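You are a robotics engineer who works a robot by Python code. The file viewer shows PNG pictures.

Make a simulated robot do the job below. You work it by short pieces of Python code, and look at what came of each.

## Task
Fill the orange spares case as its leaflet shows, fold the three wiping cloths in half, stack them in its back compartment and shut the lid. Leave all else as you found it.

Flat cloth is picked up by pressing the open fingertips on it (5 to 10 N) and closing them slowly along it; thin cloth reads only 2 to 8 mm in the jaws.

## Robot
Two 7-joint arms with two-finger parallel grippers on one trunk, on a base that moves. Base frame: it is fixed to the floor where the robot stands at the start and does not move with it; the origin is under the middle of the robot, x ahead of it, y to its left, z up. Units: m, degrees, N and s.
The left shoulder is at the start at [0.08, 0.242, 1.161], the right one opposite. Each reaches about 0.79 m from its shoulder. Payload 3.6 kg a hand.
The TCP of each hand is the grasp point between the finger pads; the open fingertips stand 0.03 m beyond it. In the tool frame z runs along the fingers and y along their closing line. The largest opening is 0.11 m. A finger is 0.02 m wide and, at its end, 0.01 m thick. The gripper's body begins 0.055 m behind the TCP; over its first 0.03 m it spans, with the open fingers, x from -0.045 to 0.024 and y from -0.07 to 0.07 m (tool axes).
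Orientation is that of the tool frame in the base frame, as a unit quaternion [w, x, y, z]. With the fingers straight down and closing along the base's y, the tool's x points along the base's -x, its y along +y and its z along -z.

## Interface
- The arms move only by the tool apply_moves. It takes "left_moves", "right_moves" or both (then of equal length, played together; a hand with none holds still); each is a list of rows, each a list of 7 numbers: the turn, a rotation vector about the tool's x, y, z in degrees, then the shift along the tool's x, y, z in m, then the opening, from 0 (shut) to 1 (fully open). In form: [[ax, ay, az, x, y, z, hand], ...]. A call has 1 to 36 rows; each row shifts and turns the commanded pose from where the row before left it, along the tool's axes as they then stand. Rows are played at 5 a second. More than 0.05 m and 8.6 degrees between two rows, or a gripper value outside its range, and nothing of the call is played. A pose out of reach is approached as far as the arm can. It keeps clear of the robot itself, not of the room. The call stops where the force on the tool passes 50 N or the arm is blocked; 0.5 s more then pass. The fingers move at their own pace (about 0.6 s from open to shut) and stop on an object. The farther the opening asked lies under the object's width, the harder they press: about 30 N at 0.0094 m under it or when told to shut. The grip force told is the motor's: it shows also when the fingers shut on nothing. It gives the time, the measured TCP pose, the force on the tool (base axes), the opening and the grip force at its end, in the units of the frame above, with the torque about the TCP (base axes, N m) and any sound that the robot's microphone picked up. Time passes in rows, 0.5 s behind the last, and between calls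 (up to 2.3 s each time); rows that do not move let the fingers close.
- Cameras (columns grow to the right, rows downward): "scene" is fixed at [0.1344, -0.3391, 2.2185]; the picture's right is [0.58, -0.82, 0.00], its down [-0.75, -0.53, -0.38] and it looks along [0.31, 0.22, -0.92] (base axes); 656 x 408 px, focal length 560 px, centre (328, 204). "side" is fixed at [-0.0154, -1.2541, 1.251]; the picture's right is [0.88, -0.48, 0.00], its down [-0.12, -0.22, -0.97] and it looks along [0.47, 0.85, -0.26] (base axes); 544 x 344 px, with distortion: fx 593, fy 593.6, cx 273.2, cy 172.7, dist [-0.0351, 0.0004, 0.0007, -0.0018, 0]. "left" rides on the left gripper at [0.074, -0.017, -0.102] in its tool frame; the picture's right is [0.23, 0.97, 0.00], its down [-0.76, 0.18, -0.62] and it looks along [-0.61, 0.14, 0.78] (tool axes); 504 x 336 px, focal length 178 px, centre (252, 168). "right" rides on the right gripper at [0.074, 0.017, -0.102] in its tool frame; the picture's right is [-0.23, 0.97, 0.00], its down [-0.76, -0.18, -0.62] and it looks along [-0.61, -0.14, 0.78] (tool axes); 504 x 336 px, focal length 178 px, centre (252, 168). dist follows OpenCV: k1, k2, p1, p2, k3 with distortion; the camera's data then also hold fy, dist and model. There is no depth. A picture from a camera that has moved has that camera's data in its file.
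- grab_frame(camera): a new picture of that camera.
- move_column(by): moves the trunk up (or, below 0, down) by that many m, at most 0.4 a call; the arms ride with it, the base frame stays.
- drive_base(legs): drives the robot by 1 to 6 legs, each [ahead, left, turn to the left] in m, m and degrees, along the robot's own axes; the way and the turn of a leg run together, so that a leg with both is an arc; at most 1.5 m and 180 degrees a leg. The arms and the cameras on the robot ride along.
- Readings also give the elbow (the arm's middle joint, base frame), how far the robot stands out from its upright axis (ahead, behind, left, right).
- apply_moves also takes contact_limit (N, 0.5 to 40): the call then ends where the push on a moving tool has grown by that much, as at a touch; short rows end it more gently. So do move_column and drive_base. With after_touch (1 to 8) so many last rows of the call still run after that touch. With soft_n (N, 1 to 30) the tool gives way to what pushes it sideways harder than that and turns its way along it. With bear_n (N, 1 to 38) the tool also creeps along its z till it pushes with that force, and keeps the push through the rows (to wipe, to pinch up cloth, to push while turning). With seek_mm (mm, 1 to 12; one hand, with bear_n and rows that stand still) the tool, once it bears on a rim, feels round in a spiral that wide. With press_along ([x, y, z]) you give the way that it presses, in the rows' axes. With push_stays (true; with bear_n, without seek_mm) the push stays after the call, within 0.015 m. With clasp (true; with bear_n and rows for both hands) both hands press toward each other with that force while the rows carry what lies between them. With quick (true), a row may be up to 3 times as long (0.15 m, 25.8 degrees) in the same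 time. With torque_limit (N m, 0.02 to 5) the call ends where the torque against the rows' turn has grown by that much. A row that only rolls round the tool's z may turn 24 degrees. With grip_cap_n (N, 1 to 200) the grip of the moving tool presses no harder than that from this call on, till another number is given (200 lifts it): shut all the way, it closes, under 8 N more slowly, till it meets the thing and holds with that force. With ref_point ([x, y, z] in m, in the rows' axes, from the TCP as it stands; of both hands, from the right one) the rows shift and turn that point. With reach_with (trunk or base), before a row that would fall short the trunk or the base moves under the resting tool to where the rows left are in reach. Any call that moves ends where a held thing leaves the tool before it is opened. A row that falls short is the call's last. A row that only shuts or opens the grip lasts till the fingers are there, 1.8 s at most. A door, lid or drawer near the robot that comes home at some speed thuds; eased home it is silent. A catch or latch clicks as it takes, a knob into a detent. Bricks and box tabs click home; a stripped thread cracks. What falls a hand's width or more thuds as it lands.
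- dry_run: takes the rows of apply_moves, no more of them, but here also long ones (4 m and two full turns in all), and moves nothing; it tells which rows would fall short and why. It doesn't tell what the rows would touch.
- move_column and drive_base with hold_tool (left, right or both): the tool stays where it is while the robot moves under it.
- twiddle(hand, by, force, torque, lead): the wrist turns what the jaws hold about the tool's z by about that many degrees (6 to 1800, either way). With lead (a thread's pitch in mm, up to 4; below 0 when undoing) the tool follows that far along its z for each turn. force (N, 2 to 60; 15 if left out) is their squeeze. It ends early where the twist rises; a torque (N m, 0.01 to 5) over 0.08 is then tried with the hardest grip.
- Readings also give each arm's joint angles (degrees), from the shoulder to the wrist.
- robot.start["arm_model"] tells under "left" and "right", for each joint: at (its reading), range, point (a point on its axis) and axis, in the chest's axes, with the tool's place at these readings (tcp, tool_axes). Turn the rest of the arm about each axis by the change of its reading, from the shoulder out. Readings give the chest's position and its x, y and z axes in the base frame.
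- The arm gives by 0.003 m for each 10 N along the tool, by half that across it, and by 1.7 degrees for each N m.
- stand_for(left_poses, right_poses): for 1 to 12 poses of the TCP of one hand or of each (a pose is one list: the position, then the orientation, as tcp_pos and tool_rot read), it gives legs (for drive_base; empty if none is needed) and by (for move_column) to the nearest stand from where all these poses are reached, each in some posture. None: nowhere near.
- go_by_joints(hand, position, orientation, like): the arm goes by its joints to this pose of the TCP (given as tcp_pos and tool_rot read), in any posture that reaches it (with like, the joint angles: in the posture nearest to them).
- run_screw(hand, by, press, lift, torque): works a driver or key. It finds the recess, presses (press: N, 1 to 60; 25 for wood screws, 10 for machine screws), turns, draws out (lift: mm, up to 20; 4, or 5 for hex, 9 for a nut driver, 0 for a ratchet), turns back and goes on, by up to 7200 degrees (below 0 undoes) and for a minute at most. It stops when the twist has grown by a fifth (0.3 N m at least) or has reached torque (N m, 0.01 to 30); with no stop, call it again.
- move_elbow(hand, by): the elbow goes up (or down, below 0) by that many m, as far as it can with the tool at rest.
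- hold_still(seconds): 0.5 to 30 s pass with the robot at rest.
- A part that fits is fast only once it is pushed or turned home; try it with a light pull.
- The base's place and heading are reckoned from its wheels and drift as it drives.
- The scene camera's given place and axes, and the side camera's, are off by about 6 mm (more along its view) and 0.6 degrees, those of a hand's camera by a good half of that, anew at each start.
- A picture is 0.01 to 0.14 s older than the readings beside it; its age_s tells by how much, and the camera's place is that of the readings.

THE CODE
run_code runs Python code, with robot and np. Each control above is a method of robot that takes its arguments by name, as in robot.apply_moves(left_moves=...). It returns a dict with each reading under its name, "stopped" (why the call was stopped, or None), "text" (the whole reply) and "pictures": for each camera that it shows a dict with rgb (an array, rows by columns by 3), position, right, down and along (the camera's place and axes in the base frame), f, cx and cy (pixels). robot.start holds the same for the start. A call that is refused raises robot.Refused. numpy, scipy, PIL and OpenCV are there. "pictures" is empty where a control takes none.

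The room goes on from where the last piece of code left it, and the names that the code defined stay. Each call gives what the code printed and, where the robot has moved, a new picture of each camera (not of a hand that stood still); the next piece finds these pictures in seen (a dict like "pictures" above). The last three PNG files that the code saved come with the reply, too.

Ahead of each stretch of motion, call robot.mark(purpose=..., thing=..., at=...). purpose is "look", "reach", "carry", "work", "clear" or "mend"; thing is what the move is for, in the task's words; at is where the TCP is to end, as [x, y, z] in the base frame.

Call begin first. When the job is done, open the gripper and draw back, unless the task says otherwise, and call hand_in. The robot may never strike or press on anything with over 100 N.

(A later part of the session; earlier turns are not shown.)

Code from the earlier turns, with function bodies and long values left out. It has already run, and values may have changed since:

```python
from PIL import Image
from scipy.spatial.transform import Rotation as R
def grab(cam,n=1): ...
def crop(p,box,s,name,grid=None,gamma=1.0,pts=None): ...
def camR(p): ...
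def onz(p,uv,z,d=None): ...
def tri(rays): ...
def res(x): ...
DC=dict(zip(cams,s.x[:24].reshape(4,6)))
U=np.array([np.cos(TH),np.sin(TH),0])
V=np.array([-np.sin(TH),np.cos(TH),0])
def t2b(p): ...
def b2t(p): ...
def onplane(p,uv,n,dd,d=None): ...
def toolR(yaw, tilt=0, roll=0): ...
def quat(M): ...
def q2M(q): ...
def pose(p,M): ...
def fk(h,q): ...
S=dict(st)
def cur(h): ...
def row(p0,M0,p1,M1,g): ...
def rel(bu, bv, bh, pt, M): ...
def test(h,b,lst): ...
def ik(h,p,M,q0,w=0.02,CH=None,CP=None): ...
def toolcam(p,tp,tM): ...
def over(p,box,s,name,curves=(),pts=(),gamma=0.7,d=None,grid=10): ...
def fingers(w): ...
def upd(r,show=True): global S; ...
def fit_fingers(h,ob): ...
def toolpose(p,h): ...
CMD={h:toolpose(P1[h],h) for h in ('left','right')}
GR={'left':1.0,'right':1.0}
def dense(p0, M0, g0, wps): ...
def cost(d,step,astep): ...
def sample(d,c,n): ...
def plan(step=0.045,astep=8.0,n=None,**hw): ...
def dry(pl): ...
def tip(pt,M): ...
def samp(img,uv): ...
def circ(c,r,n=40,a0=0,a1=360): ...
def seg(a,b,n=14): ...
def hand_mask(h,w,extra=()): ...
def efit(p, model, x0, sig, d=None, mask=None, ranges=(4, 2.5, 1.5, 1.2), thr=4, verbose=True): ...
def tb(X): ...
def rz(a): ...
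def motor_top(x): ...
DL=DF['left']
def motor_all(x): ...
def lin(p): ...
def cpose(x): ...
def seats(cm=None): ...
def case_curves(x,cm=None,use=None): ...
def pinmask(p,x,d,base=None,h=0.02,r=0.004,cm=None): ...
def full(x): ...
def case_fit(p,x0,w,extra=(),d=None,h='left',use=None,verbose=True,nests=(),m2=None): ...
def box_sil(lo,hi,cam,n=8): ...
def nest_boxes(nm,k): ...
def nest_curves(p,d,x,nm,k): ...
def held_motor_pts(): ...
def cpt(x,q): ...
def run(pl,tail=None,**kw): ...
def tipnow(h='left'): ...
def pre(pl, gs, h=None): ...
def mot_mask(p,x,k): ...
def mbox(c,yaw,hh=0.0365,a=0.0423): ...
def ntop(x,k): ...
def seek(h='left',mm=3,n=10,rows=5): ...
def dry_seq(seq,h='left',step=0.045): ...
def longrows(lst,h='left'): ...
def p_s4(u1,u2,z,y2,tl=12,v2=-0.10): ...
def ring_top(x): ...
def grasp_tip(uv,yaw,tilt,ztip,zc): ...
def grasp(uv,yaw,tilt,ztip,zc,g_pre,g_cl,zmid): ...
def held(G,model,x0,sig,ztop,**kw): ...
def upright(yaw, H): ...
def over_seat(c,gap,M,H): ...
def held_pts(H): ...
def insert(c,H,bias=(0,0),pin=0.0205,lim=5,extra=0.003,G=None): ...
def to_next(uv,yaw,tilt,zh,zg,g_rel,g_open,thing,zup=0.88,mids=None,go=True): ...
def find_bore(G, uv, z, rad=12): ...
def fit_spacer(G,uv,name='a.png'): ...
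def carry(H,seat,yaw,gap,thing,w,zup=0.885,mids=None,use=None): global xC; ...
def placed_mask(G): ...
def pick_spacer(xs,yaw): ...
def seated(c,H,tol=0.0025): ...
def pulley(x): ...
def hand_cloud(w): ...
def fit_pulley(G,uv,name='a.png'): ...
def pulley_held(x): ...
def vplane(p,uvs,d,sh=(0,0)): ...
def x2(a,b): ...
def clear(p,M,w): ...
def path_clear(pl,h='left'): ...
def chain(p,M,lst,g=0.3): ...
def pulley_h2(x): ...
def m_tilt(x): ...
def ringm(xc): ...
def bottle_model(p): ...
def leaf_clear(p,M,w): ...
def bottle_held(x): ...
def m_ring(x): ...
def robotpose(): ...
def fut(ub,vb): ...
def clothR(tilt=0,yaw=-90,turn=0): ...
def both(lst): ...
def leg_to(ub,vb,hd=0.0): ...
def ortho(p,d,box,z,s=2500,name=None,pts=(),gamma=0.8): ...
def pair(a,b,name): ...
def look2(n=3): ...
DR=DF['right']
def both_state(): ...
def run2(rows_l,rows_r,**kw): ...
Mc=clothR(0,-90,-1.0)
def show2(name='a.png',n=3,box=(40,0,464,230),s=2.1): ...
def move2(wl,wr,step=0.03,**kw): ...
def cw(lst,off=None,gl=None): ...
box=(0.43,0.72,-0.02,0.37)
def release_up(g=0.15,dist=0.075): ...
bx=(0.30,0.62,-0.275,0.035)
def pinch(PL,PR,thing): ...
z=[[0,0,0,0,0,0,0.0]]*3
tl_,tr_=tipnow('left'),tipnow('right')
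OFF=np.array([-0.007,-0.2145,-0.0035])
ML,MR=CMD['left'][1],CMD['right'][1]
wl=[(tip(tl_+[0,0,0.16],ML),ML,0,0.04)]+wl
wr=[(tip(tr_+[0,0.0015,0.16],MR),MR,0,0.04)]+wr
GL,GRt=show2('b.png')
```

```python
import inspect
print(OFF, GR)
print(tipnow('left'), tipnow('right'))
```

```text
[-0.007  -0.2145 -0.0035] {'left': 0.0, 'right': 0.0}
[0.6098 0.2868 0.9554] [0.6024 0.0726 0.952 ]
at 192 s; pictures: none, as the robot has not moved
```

```python
GL,GRt=look2()
pair(Image.fromarray(GL['rgb']).resize((1008,672),Image.LANCZOS),Image.fromarray(GRt['rgb']).resize((1008,672),Image.LANCZOS),'hands.png')
sc=grab('scene',3); sd=grab('side',3)
Image.fromarray(sc['rgb']).resize((1312,816),Image.LANCZOS).save('scene.png')
Image.fromarray(sd['rgb']).resize((1632,1032),Image.LANCZOS).save('side.png')
```

```text
at 192 s; pictures: scene.png, side.png
```

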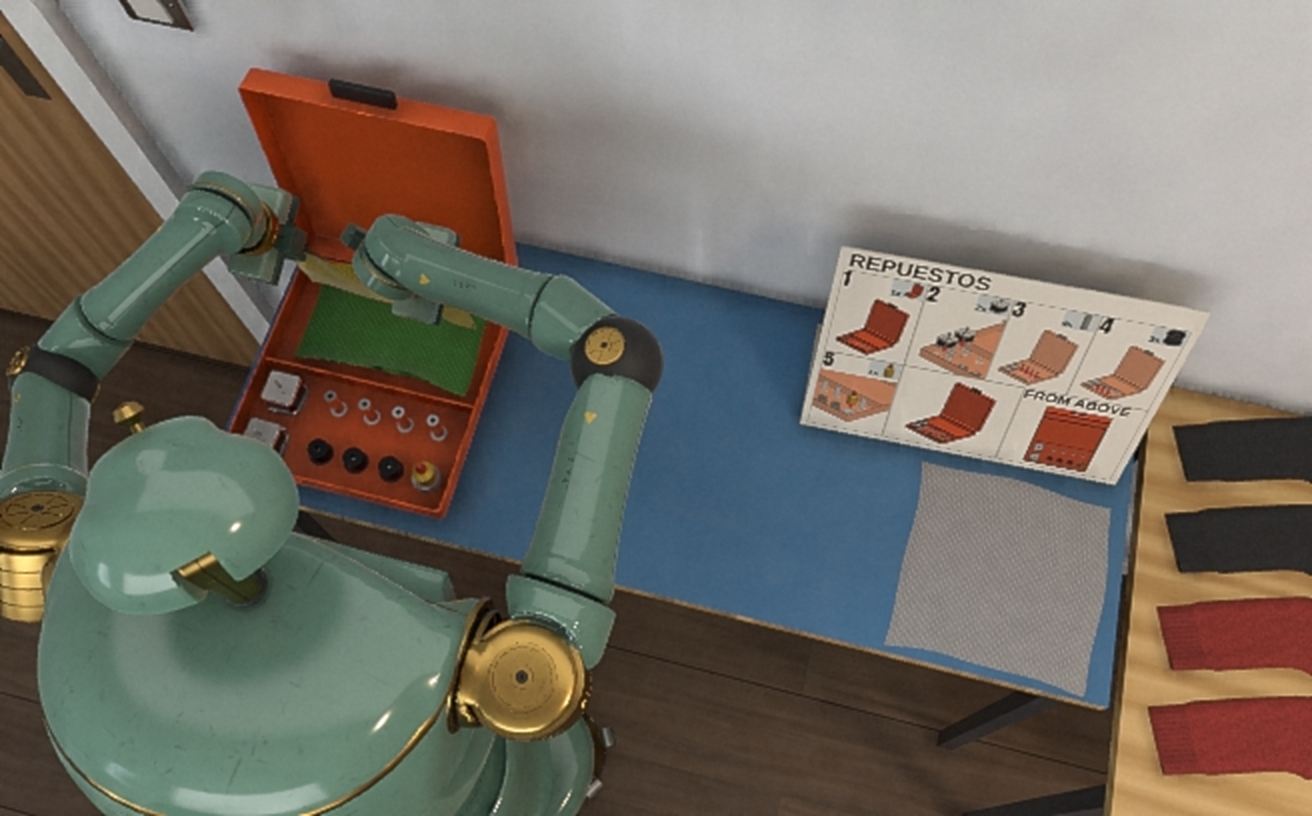

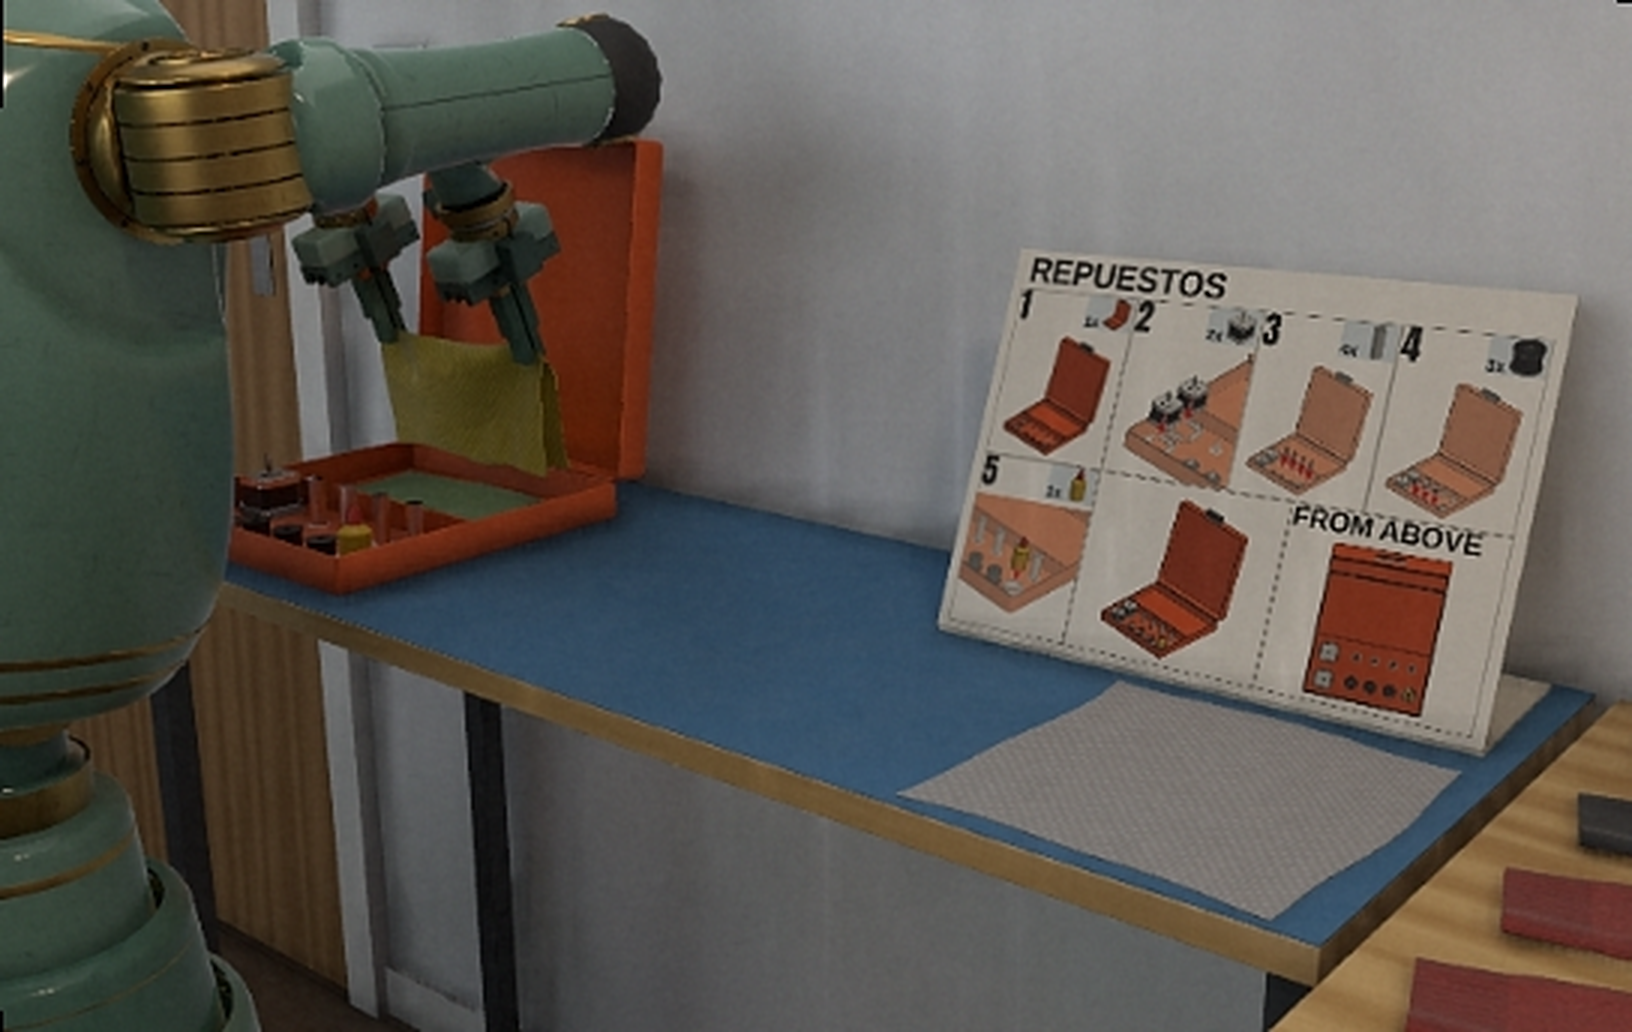

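```python
a=Image.new('RGB',(2016,672)); a.paste(Image.fromarray(GL['rgb']).resize((1008,672),Image.LANCZOS),(0,0)); a.paste(Image.fromarray(GRt['rgb']).resize((1008,672),Image.LANCZOS),(1008,0)); a.save('hands.png')
crop(sd,(110,95,230,185),10,'c.png')
```

```text
at 192 s; pictures: c.png
```

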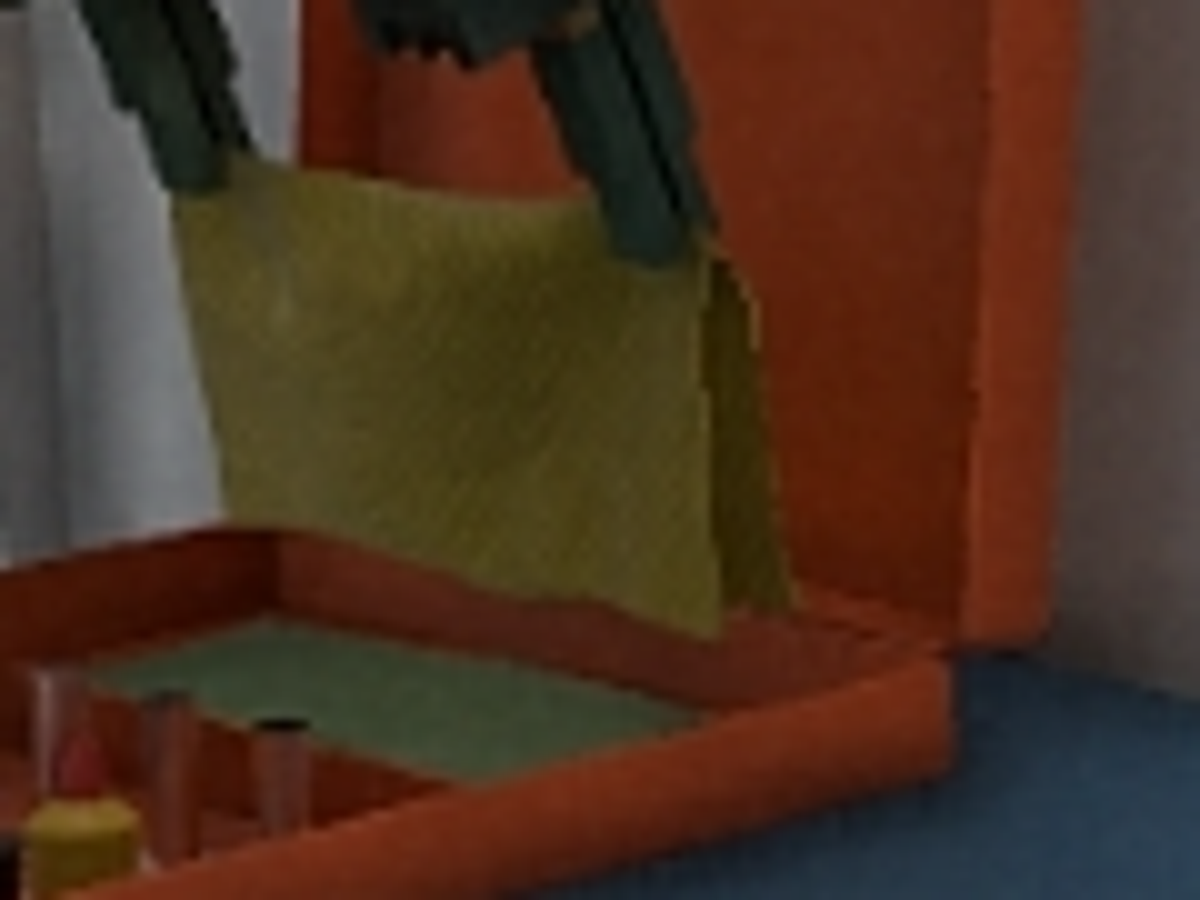

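```python
for nm,uv in (('front',(182,158.8)),('back',(190,156)),('fold',(181,119))):
    print(nm,b2t(onplane(sd,uv,V,0.055,DC['side'])).round(4))
print('left low',b2t(onplane(sd,(132.6,147),V,0.305,DC['side'])).round(4))
print('case corner',b2t(onplane(sd,(205,160),V,0.028,DC['side'])).round(4))
Image.fromarray(GL['rgb']).resize((1008,672),Image.LANCZOS).save('hl.png');Image.fromarray(GRt['rgb']).resize((1008,672),Image.LANCZOS).save('hr.png')
OFF=np.array([-0.006,-0.2145,-0.0035])
wl,wr=cw([((0.644,0.287,0.931),20,0,0.012),((0.533,0.287,0.821),20,0,0.03)])
pl=plan(step=0.013,left=wl,right=wr); print(dry(pl),len(pl[0]['left_moves']),path_clear(pl,'left'),path_clear(pl,'right'))
```

```text
front [0.596  0.055  0.8471]
back [0.6261 0.055  0.8493]
fold [0.5991 0.055  0.9588]
left low [0.6174 0.305  0.8411]
case corner [0.6578 0.028  0.8357]
17 rows: every row is in reach
True 17 [ 32. 129.  18.] [ 37. 135.  14.]
at 192 s; pictures: scene, side, hl.png, hr.png
```

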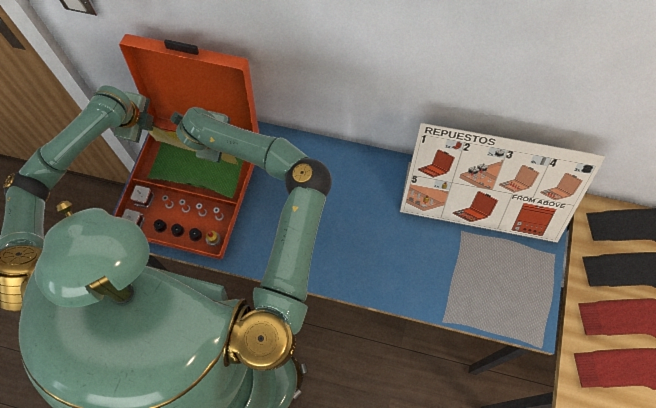

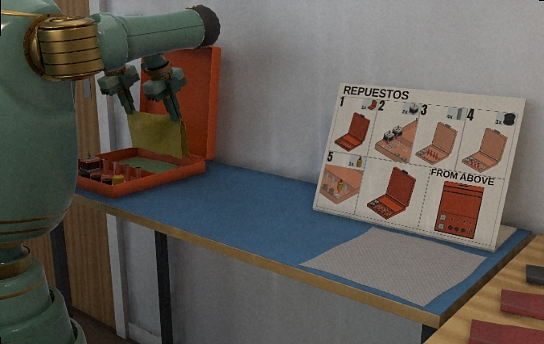

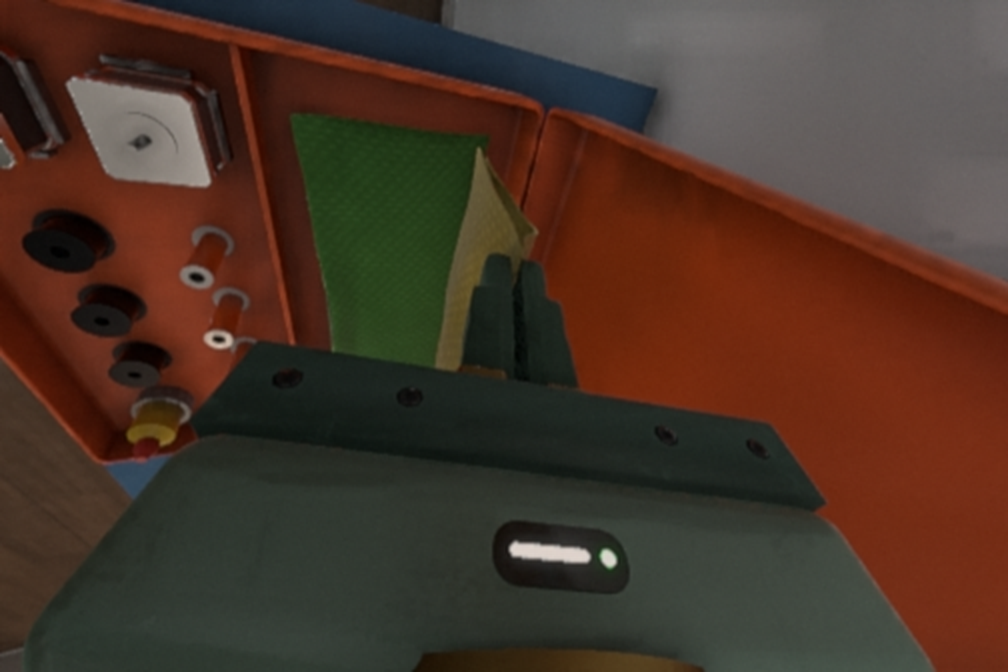

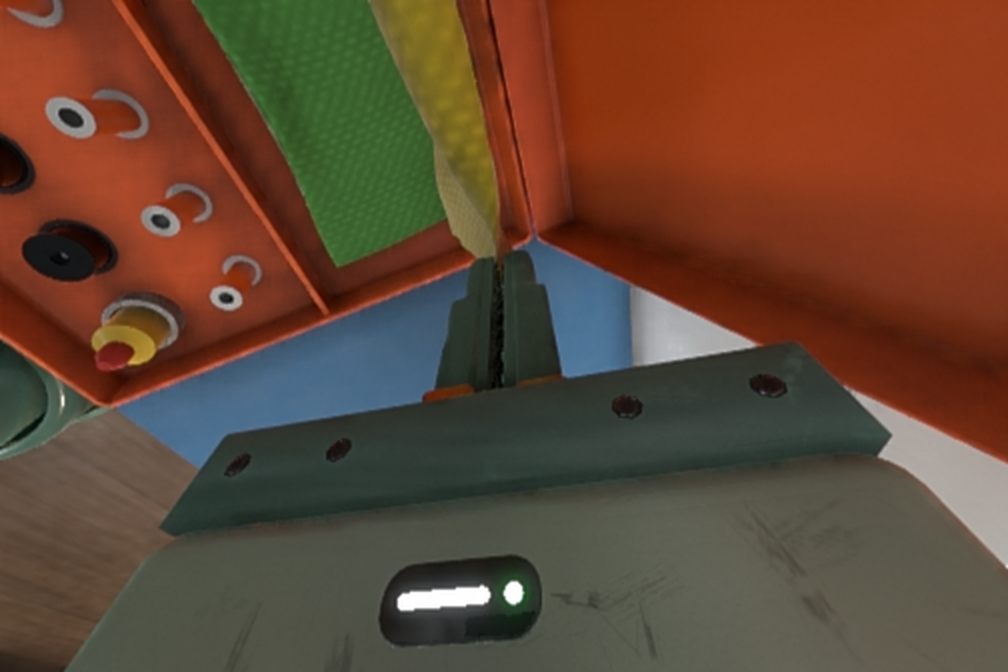

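```python
wl,wr=cw([((0.648,0.287,0.925),20,0,0.012),((0.534,0.287,0.821),20,0,0.03)])
pl=plan(step=0.013,left=wl,right=wr); print(path_clear(pl,'left'),path_clear(pl,'right'))
robot.mark(purpose='carry',thing='folded yellow cloth into the back compartment',at=list(wl[-1][0]))
r=move2(wl,wr,step=0.013)
GL,GRt=look2()
Image.fromarray(GL['rgb']).resize((1008,672),Image.LANCZOS).save('hl.png');Image.fromarray(GRt['rgb']).resize((1008,672),Image.LANCZOS).save('hr.png')
crop(grab('side',3),(90,105,230,205),8,'c.png')
```

```text
[ 27. 124.  18.] [ 33. 131.  14.]
17 rows: every row is in reach
stopped None ['clock: 196.0']
left tip [0.5335 0.287  0.8214] F [ 0.1863 -0.0727  0.3   ] w 0.0023 gf 29.8
right tip [0.5274 0.0721 0.8174] F [ 0.4453  0.041  -0.5   ] w 0.0023 gf 29.8
at 196 s; pictures: scene, right, left, side, hl.png, hr.png, c.png
```

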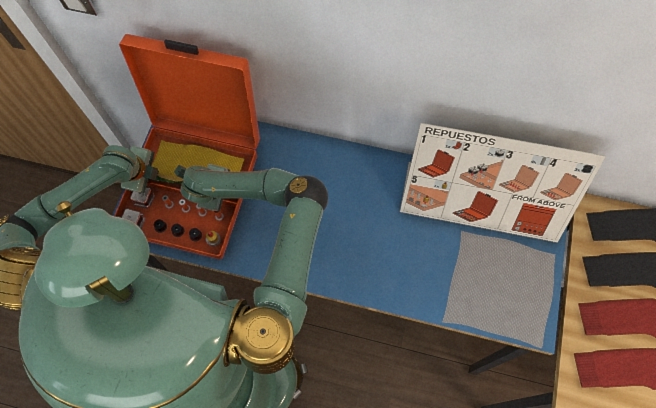

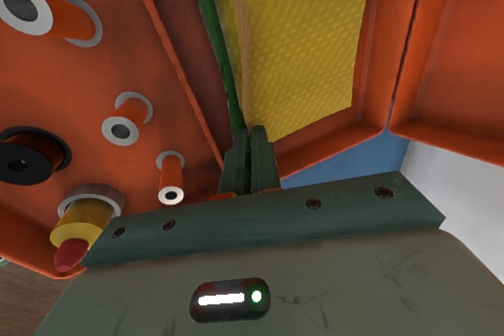

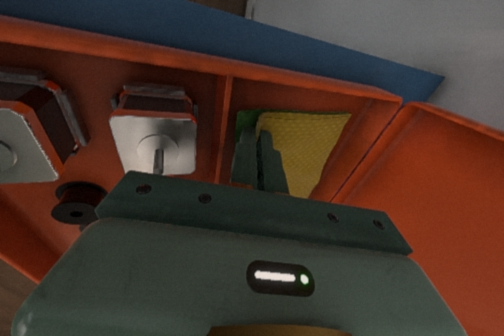

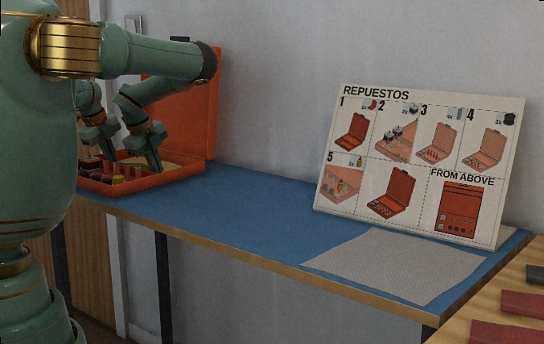

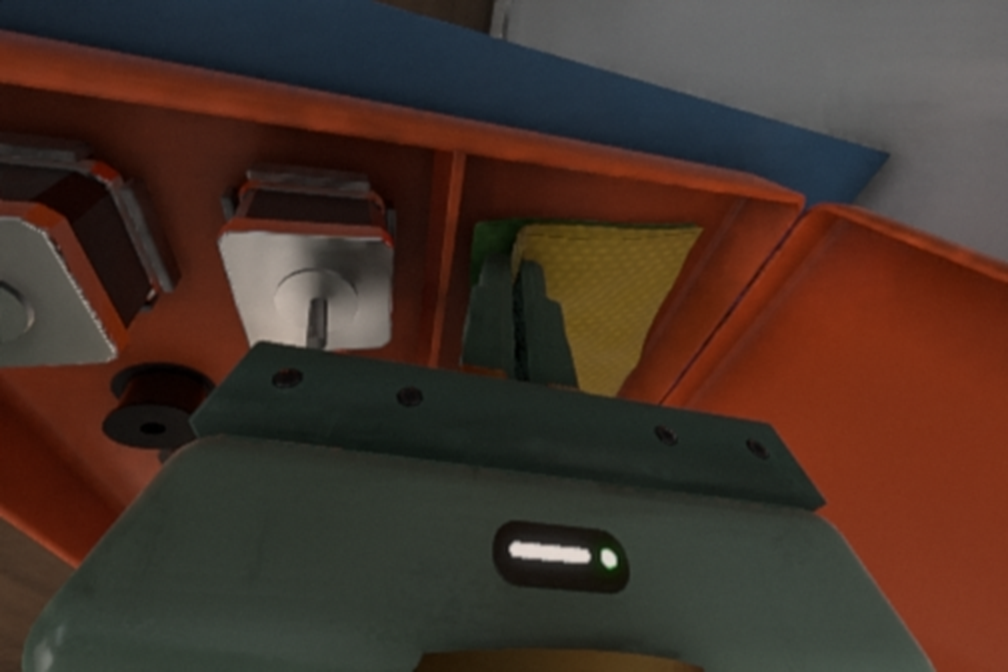

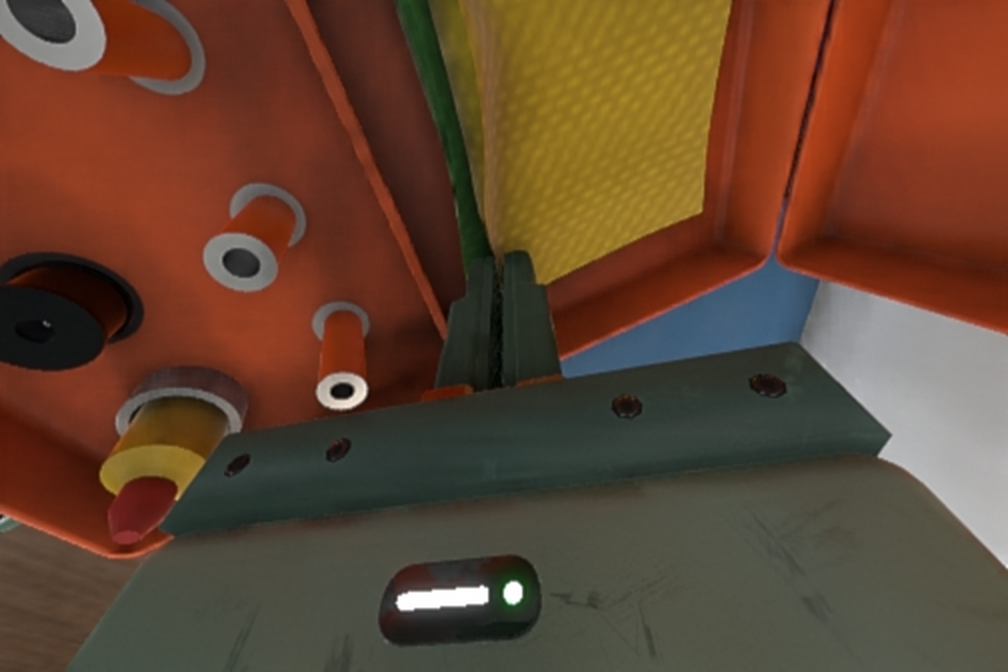

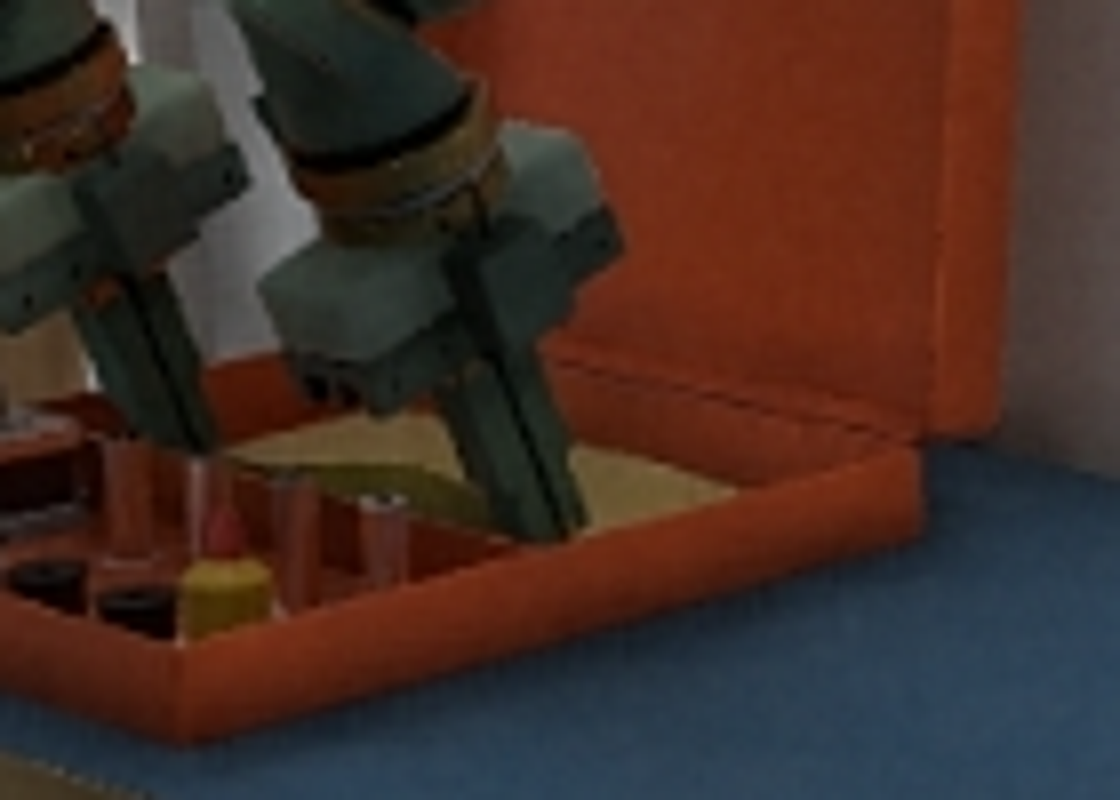

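```python
pair(ortho(GL,DL,box,0.812,2200),ortho(GRt,DR,box,0.808,2200),'o.png')
sc=grab('scene',3); crop(sc,(135,115,265,215),9,'c2.png',gamma=0.8)
```

```text
at 196 s; pictures: o.png, c2.png
```

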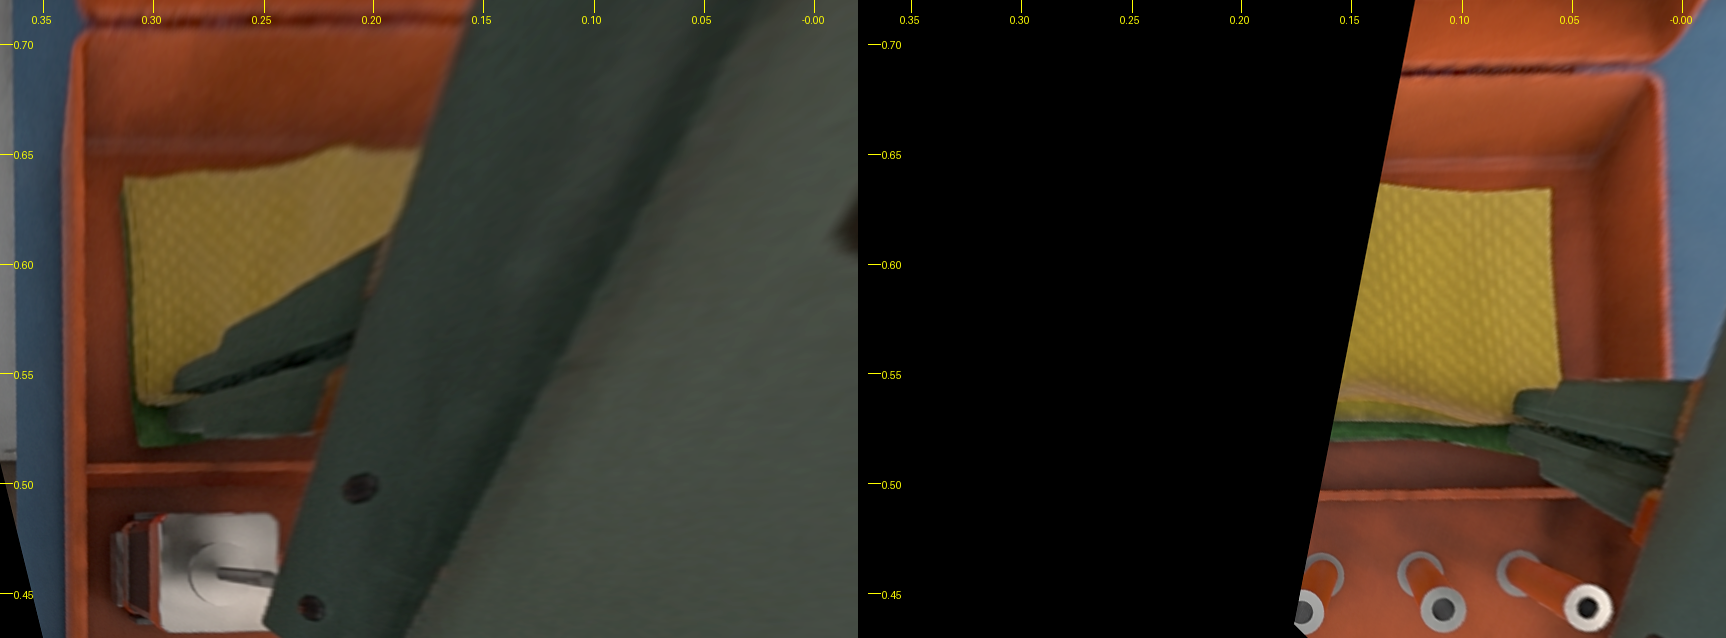

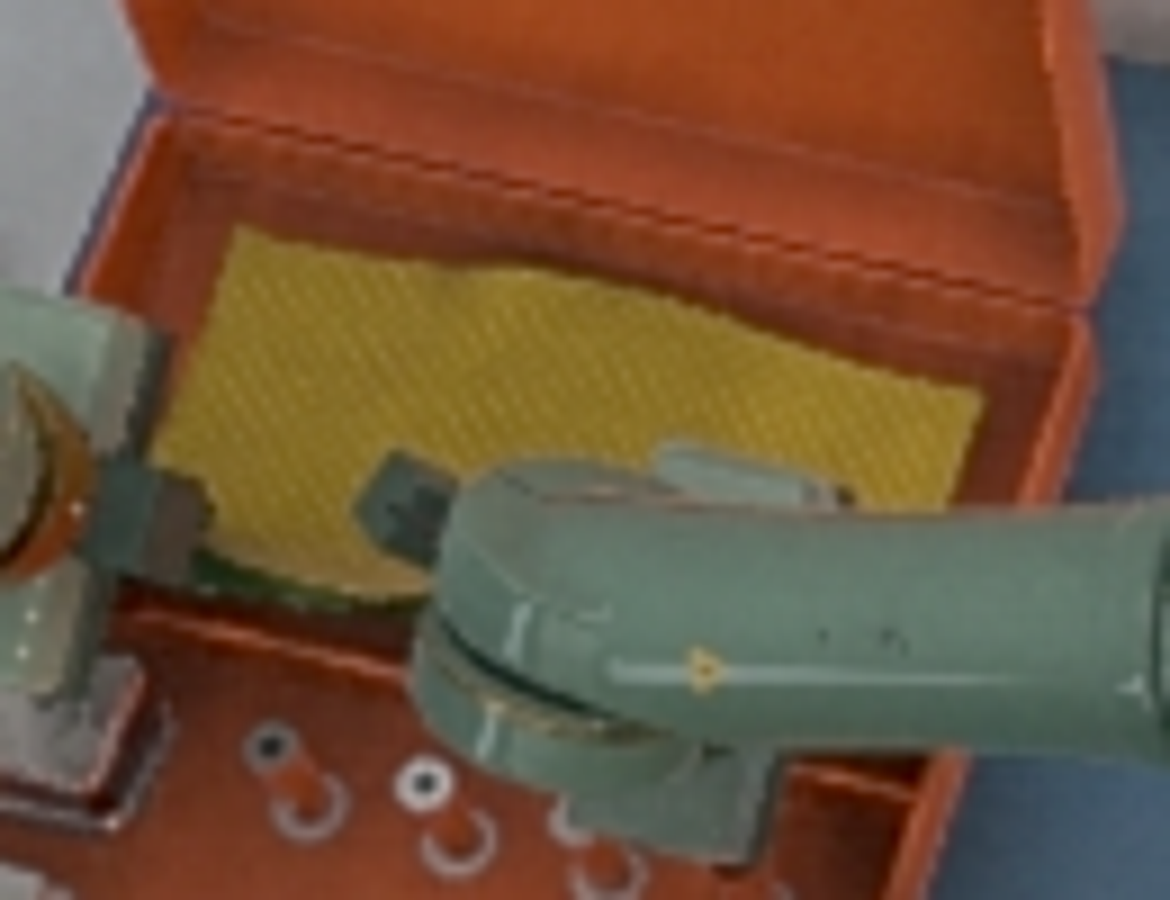

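```python
r=release_up()
GL,GRt=look2()
pair(ortho(GL,DL,box,0.812,2200),ortho(GRt,DR,box,0.808,2200),'o.png')
sc=grab('scene',3); crop(sc,(135,115,265,215),9,'c2.png',gamma=0.8)
crop(grab('side',3),(90,105,230,205),8,'c.png')
```

```text
6 rows: every row is in reach
stopped None ['clock: 197.9']
left tip [0.5085 0.2875 0.8913] F [ 0.2227  0.0205 -0.1   ] w 0.0164 gf 0.0
right tip [0.5012 0.0719 0.8876] F [ 0.3158 -0.0158 -0.5   ] w 0.0164 gf 0.0
at 198 s; pictures: scene, right, left, side, o.png, c2.png, c.png
```

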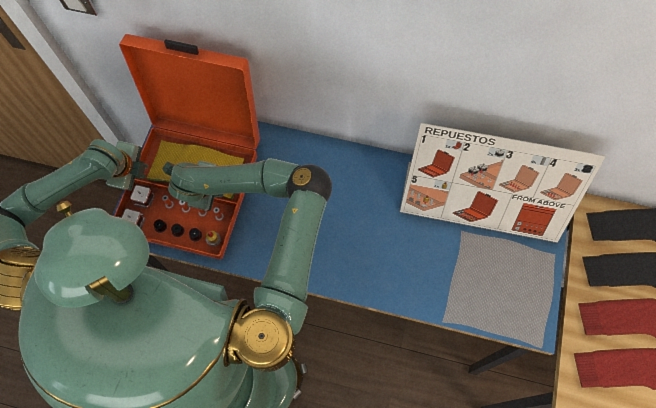

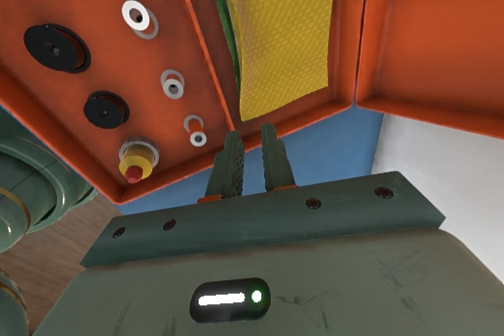

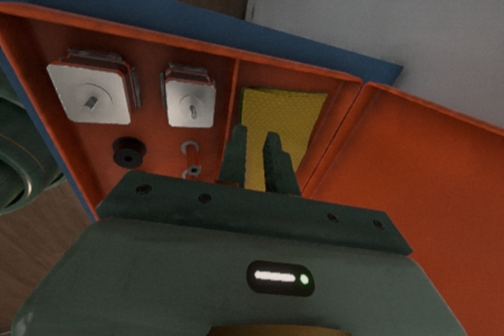

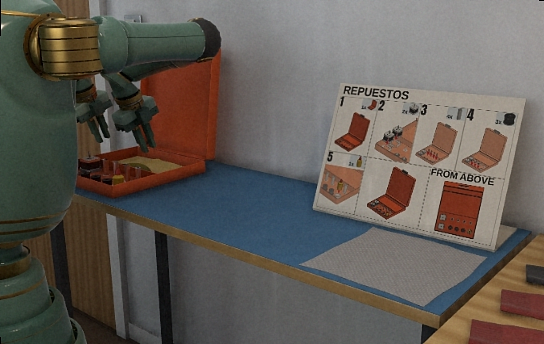

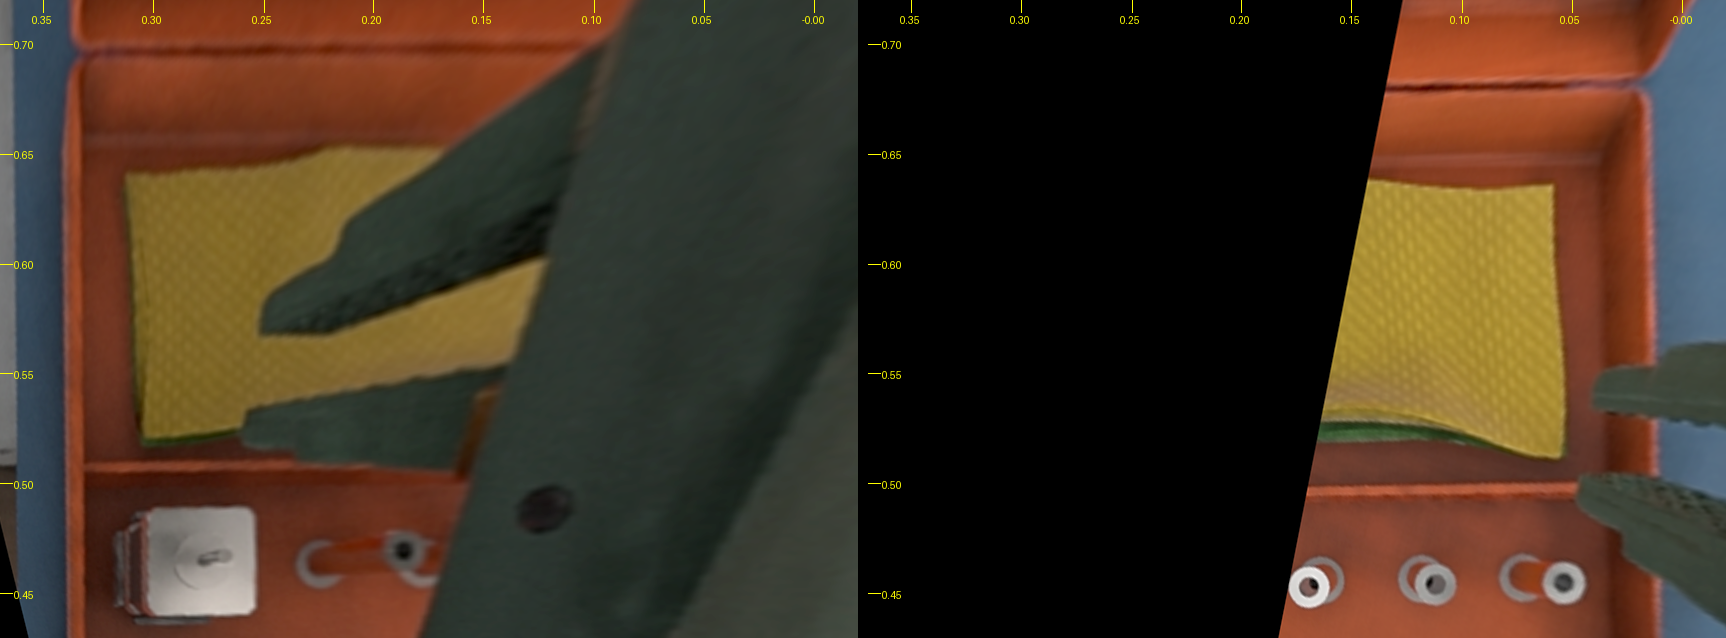

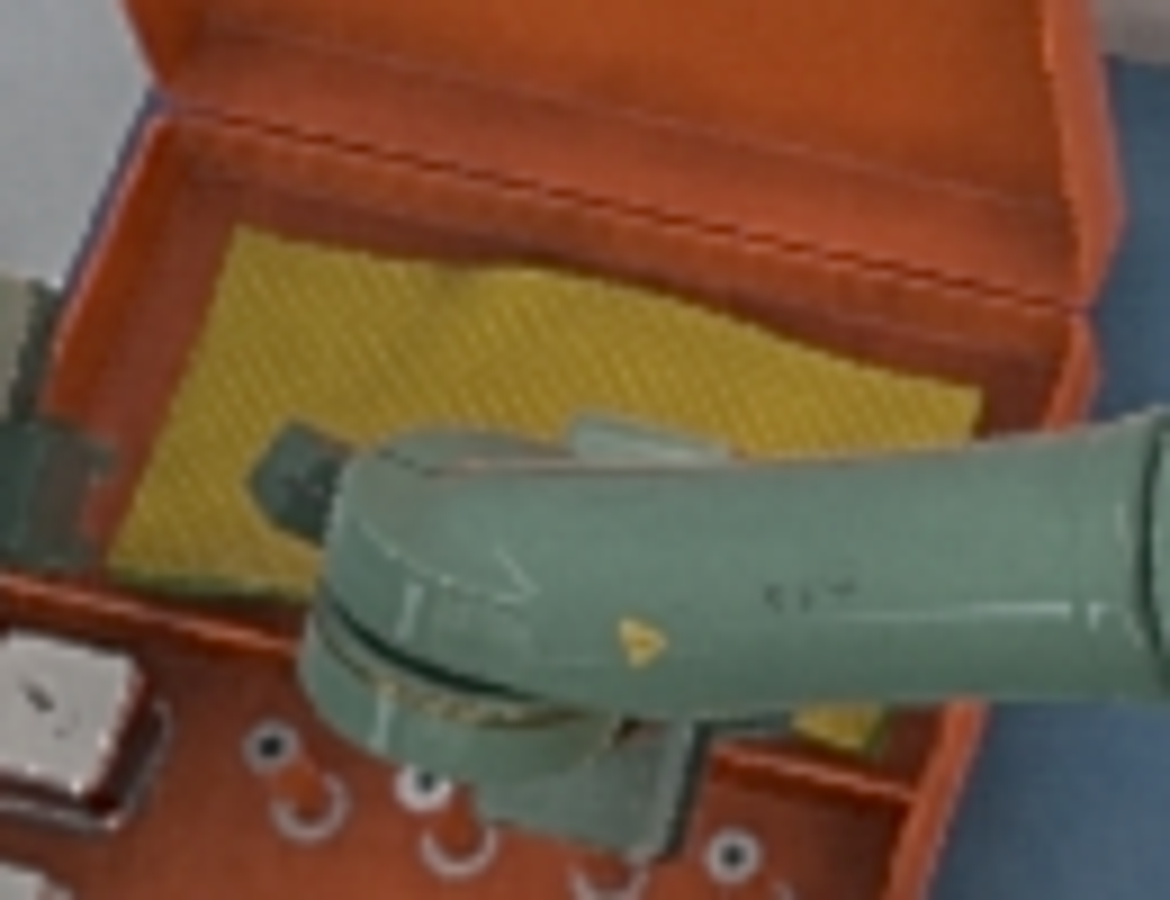

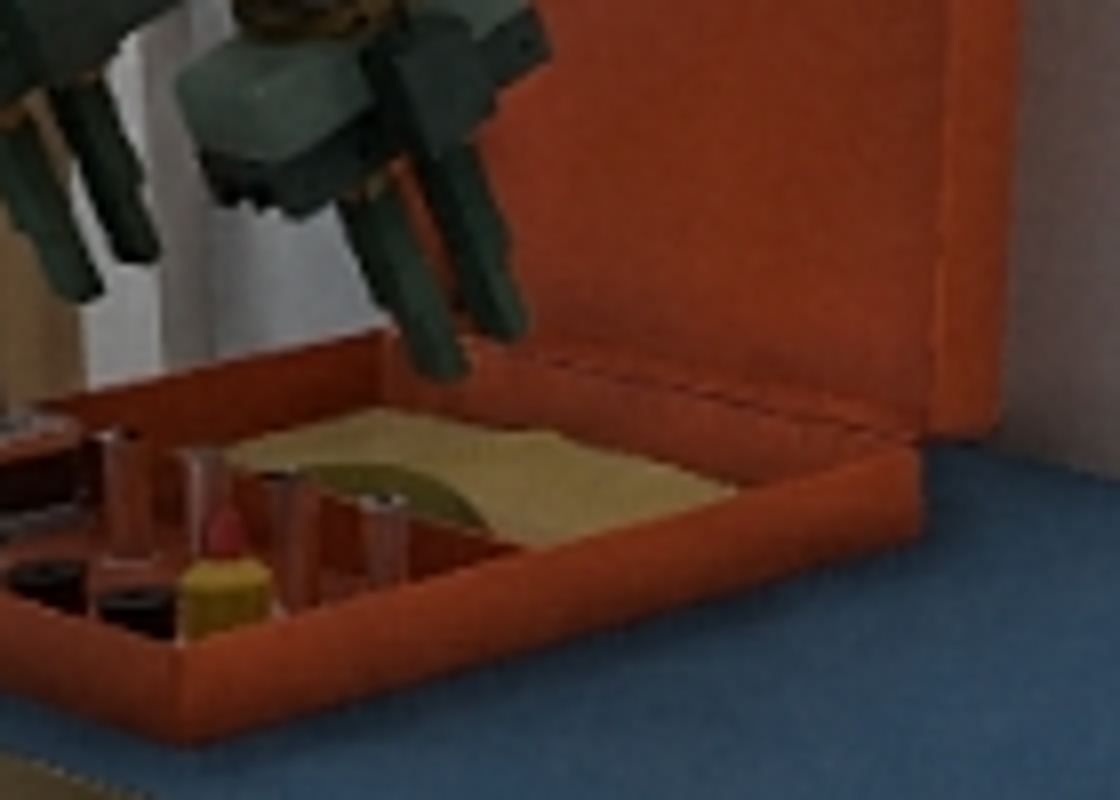

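```python
sd=grab('side',5); crop(sd,(112,150,190,180),18,'c.png',grid=10,gamma=0.7)
crop(GRt,(180,0,340,140),7,'c2.png',grid=20,gamma=0.8)
for uv in [(122,164.2),(128,163.5),(135,163),(141,163.3),(146,166),(151,171)]:
    print(uv,b2t(onplane(sd,uv,U,0.522,DC['side'])).round(3),b2t(onplane(sd,uv,U,0.53,DC['side'])).round(3))
print(S['left joints'] if 'left joints' in S else [k for k in S])
```

```text
(122, 164.2) [0.522 0.232 0.818] [0.53  0.243 0.814]
(128, 163.5) [0.522 0.203 0.825] [0.53  0.214 0.821]
(135, 163) [0.522 0.17  0.831] [0.53  0.181 0.828]
(141, 163.3) [0.522 0.143 0.835] [0.53  0.153 0.832]
(146, 166) [0.522 0.121 0.831] [0.53  0.132 0.827]
(151, 171) [0.522 0.101 0.82 ] [0.53  0.111 0.816]
['stopped', 'text', 'clock', 'left_tcp_pos', 'left_tool_rot', 'left_force', 'left_wrist_torque', 'left_grip_width', 'left_grasp_force', 'left_joint angles', 'left_elbow', 'right_tcp_pos', 'right_tool_rot', 'right_force', 'right_wrist_torque', 'right_grip_width', 'right_grasp_force', 'right_joint angles', 'right_elbow', 'trunk travel left (down, up)', 'robot x, y, heading', 'stands out', 'chest position', 'chest axes', 'pictures', 'arm_model', "left joints allow a turn about the tool's z of", "right joints allow a turn about the tool's z of", 'left_mean force', 'right_mean force', 'stopped in row 8 (left hand)', 'stopped in row 4 (left hand)', 'the left tool went since the first touch', 'stopped in row 9 (left hand)', 'stopped in row 6 (left hand)']
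at 198 s; pictures: c.png, c2.png
```

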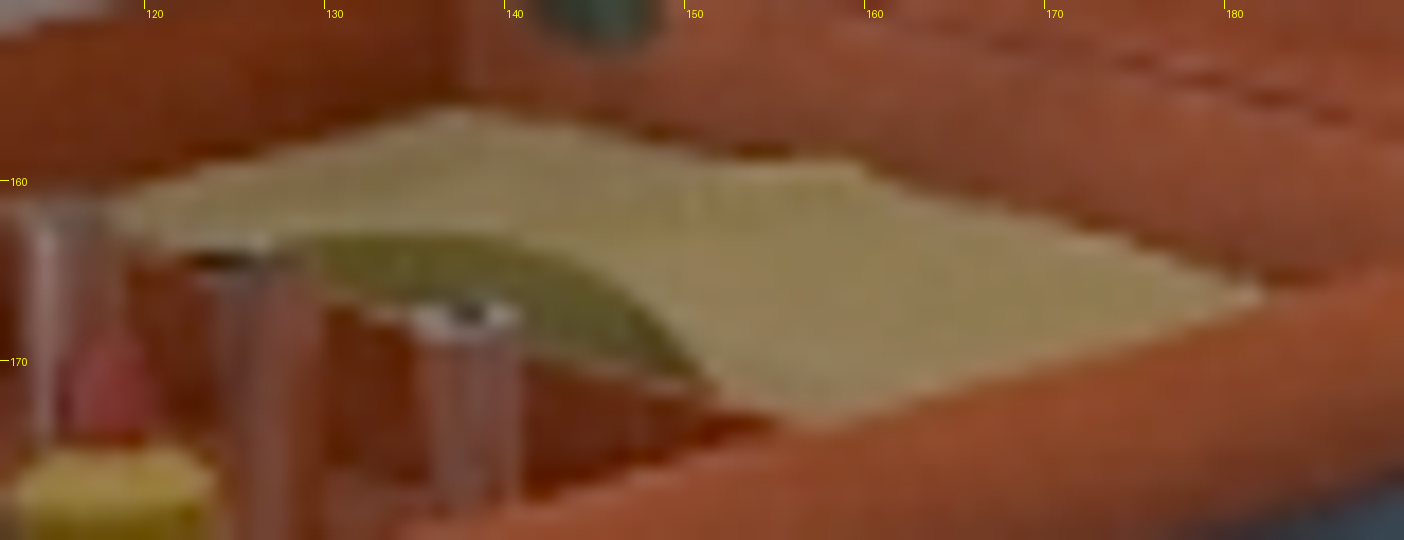

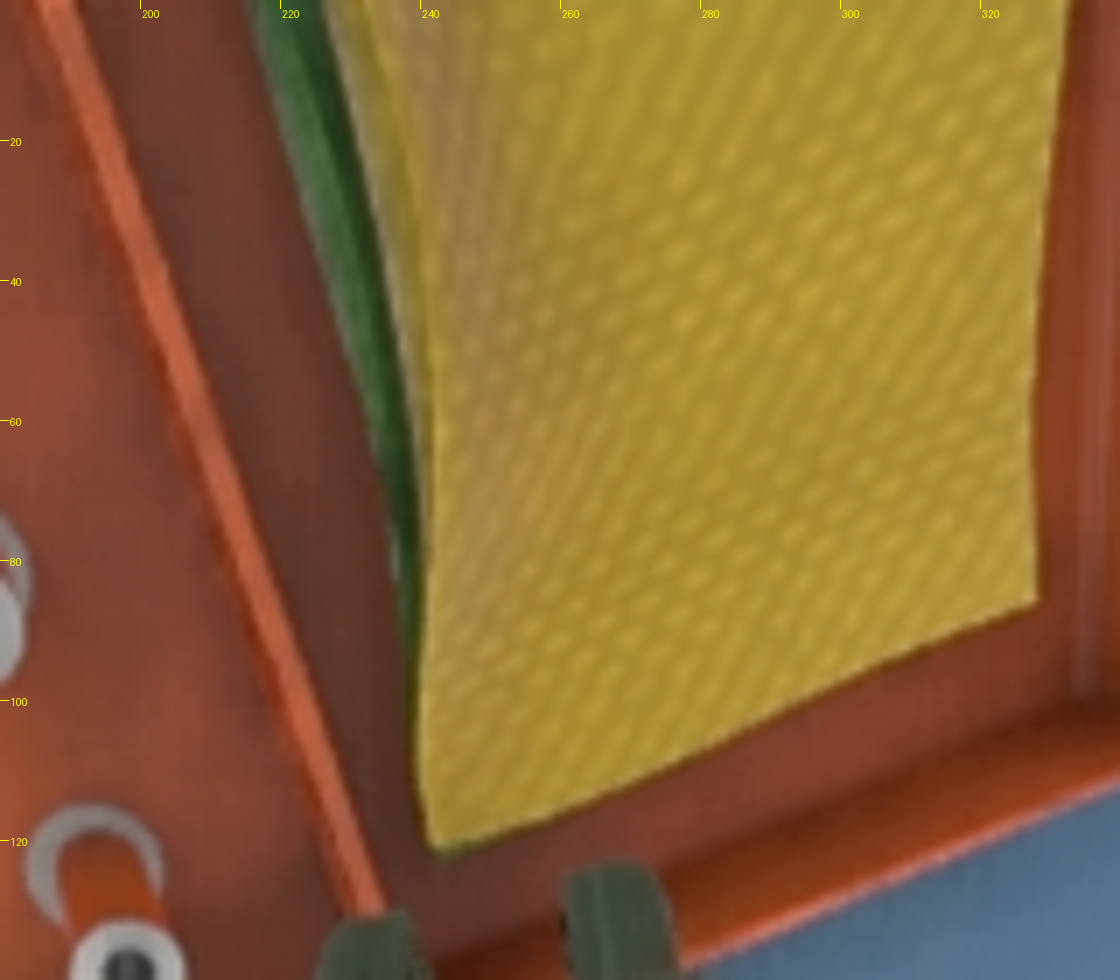

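```python
M20=clothR(20); M10=clothR(12)
wl=[(tip((0.556,0.16,0.862),M10),M10,0.0,0.03),(tip((0.529,0.152,0.8165),M10),M10,0.0,0.03)]
wr=[(tip((0.446,-0.228,0.885),Mc),Mc,0.45,0.03)]
pl=plan(step=0.03,left=wl,right=wr); print(dry(pl),len(pl[0]['left_moves']),path_clear(pl,'left'),path_clear(pl,'right'))
def tips(pl,h):
    p,M=CMD[h]; out=[]
    for r_ in pl[0][h+'_moves']:
        p=p+M@np.array(r_[3:6]); M=M@R.from_rotvec(r_[:3],degrees=True).as_matrix(); out.append(b2t(p+0.03*M[:,2]))
    return np.array(out)
print(np.c_[tips(pl,'left'),tips(pl,'right')].round(3))
```

```text
12 rows: every row is in reach
True 12 [ 99. 205.  14.] [160. 268.  81.]
[[ 0.512  0.28   0.889  0.498  0.058  0.888]
 [ 0.518  0.264  0.885  0.493  0.03   0.887]
 [ 0.523  0.248  0.881  0.488  0.001  0.887]
 [ 0.529  0.232  0.878  0.483 -0.028  0.886]
 [ 0.535  0.216  0.874  0.477 -0.056  0.886]
 [ 0.541  0.2    0.871  0.472 -0.085  0.886]
 [ 0.547  0.184  0.867  0.467 -0.114  0.886]
 [ 0.55   0.168  0.86   0.462 -0.142  0.885]
 [ 0.546  0.158  0.846  0.456 -0.171  0.885]
 [ 0.538  0.155  0.831  0.451 -0.199  0.885]
 [ 0.532  0.153  0.821  0.448 -0.219  0.885]
 [ 0.529  0.152  0.816  0.446 -0.228  0.885]]
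at 198 s; pictures: scene, side
```

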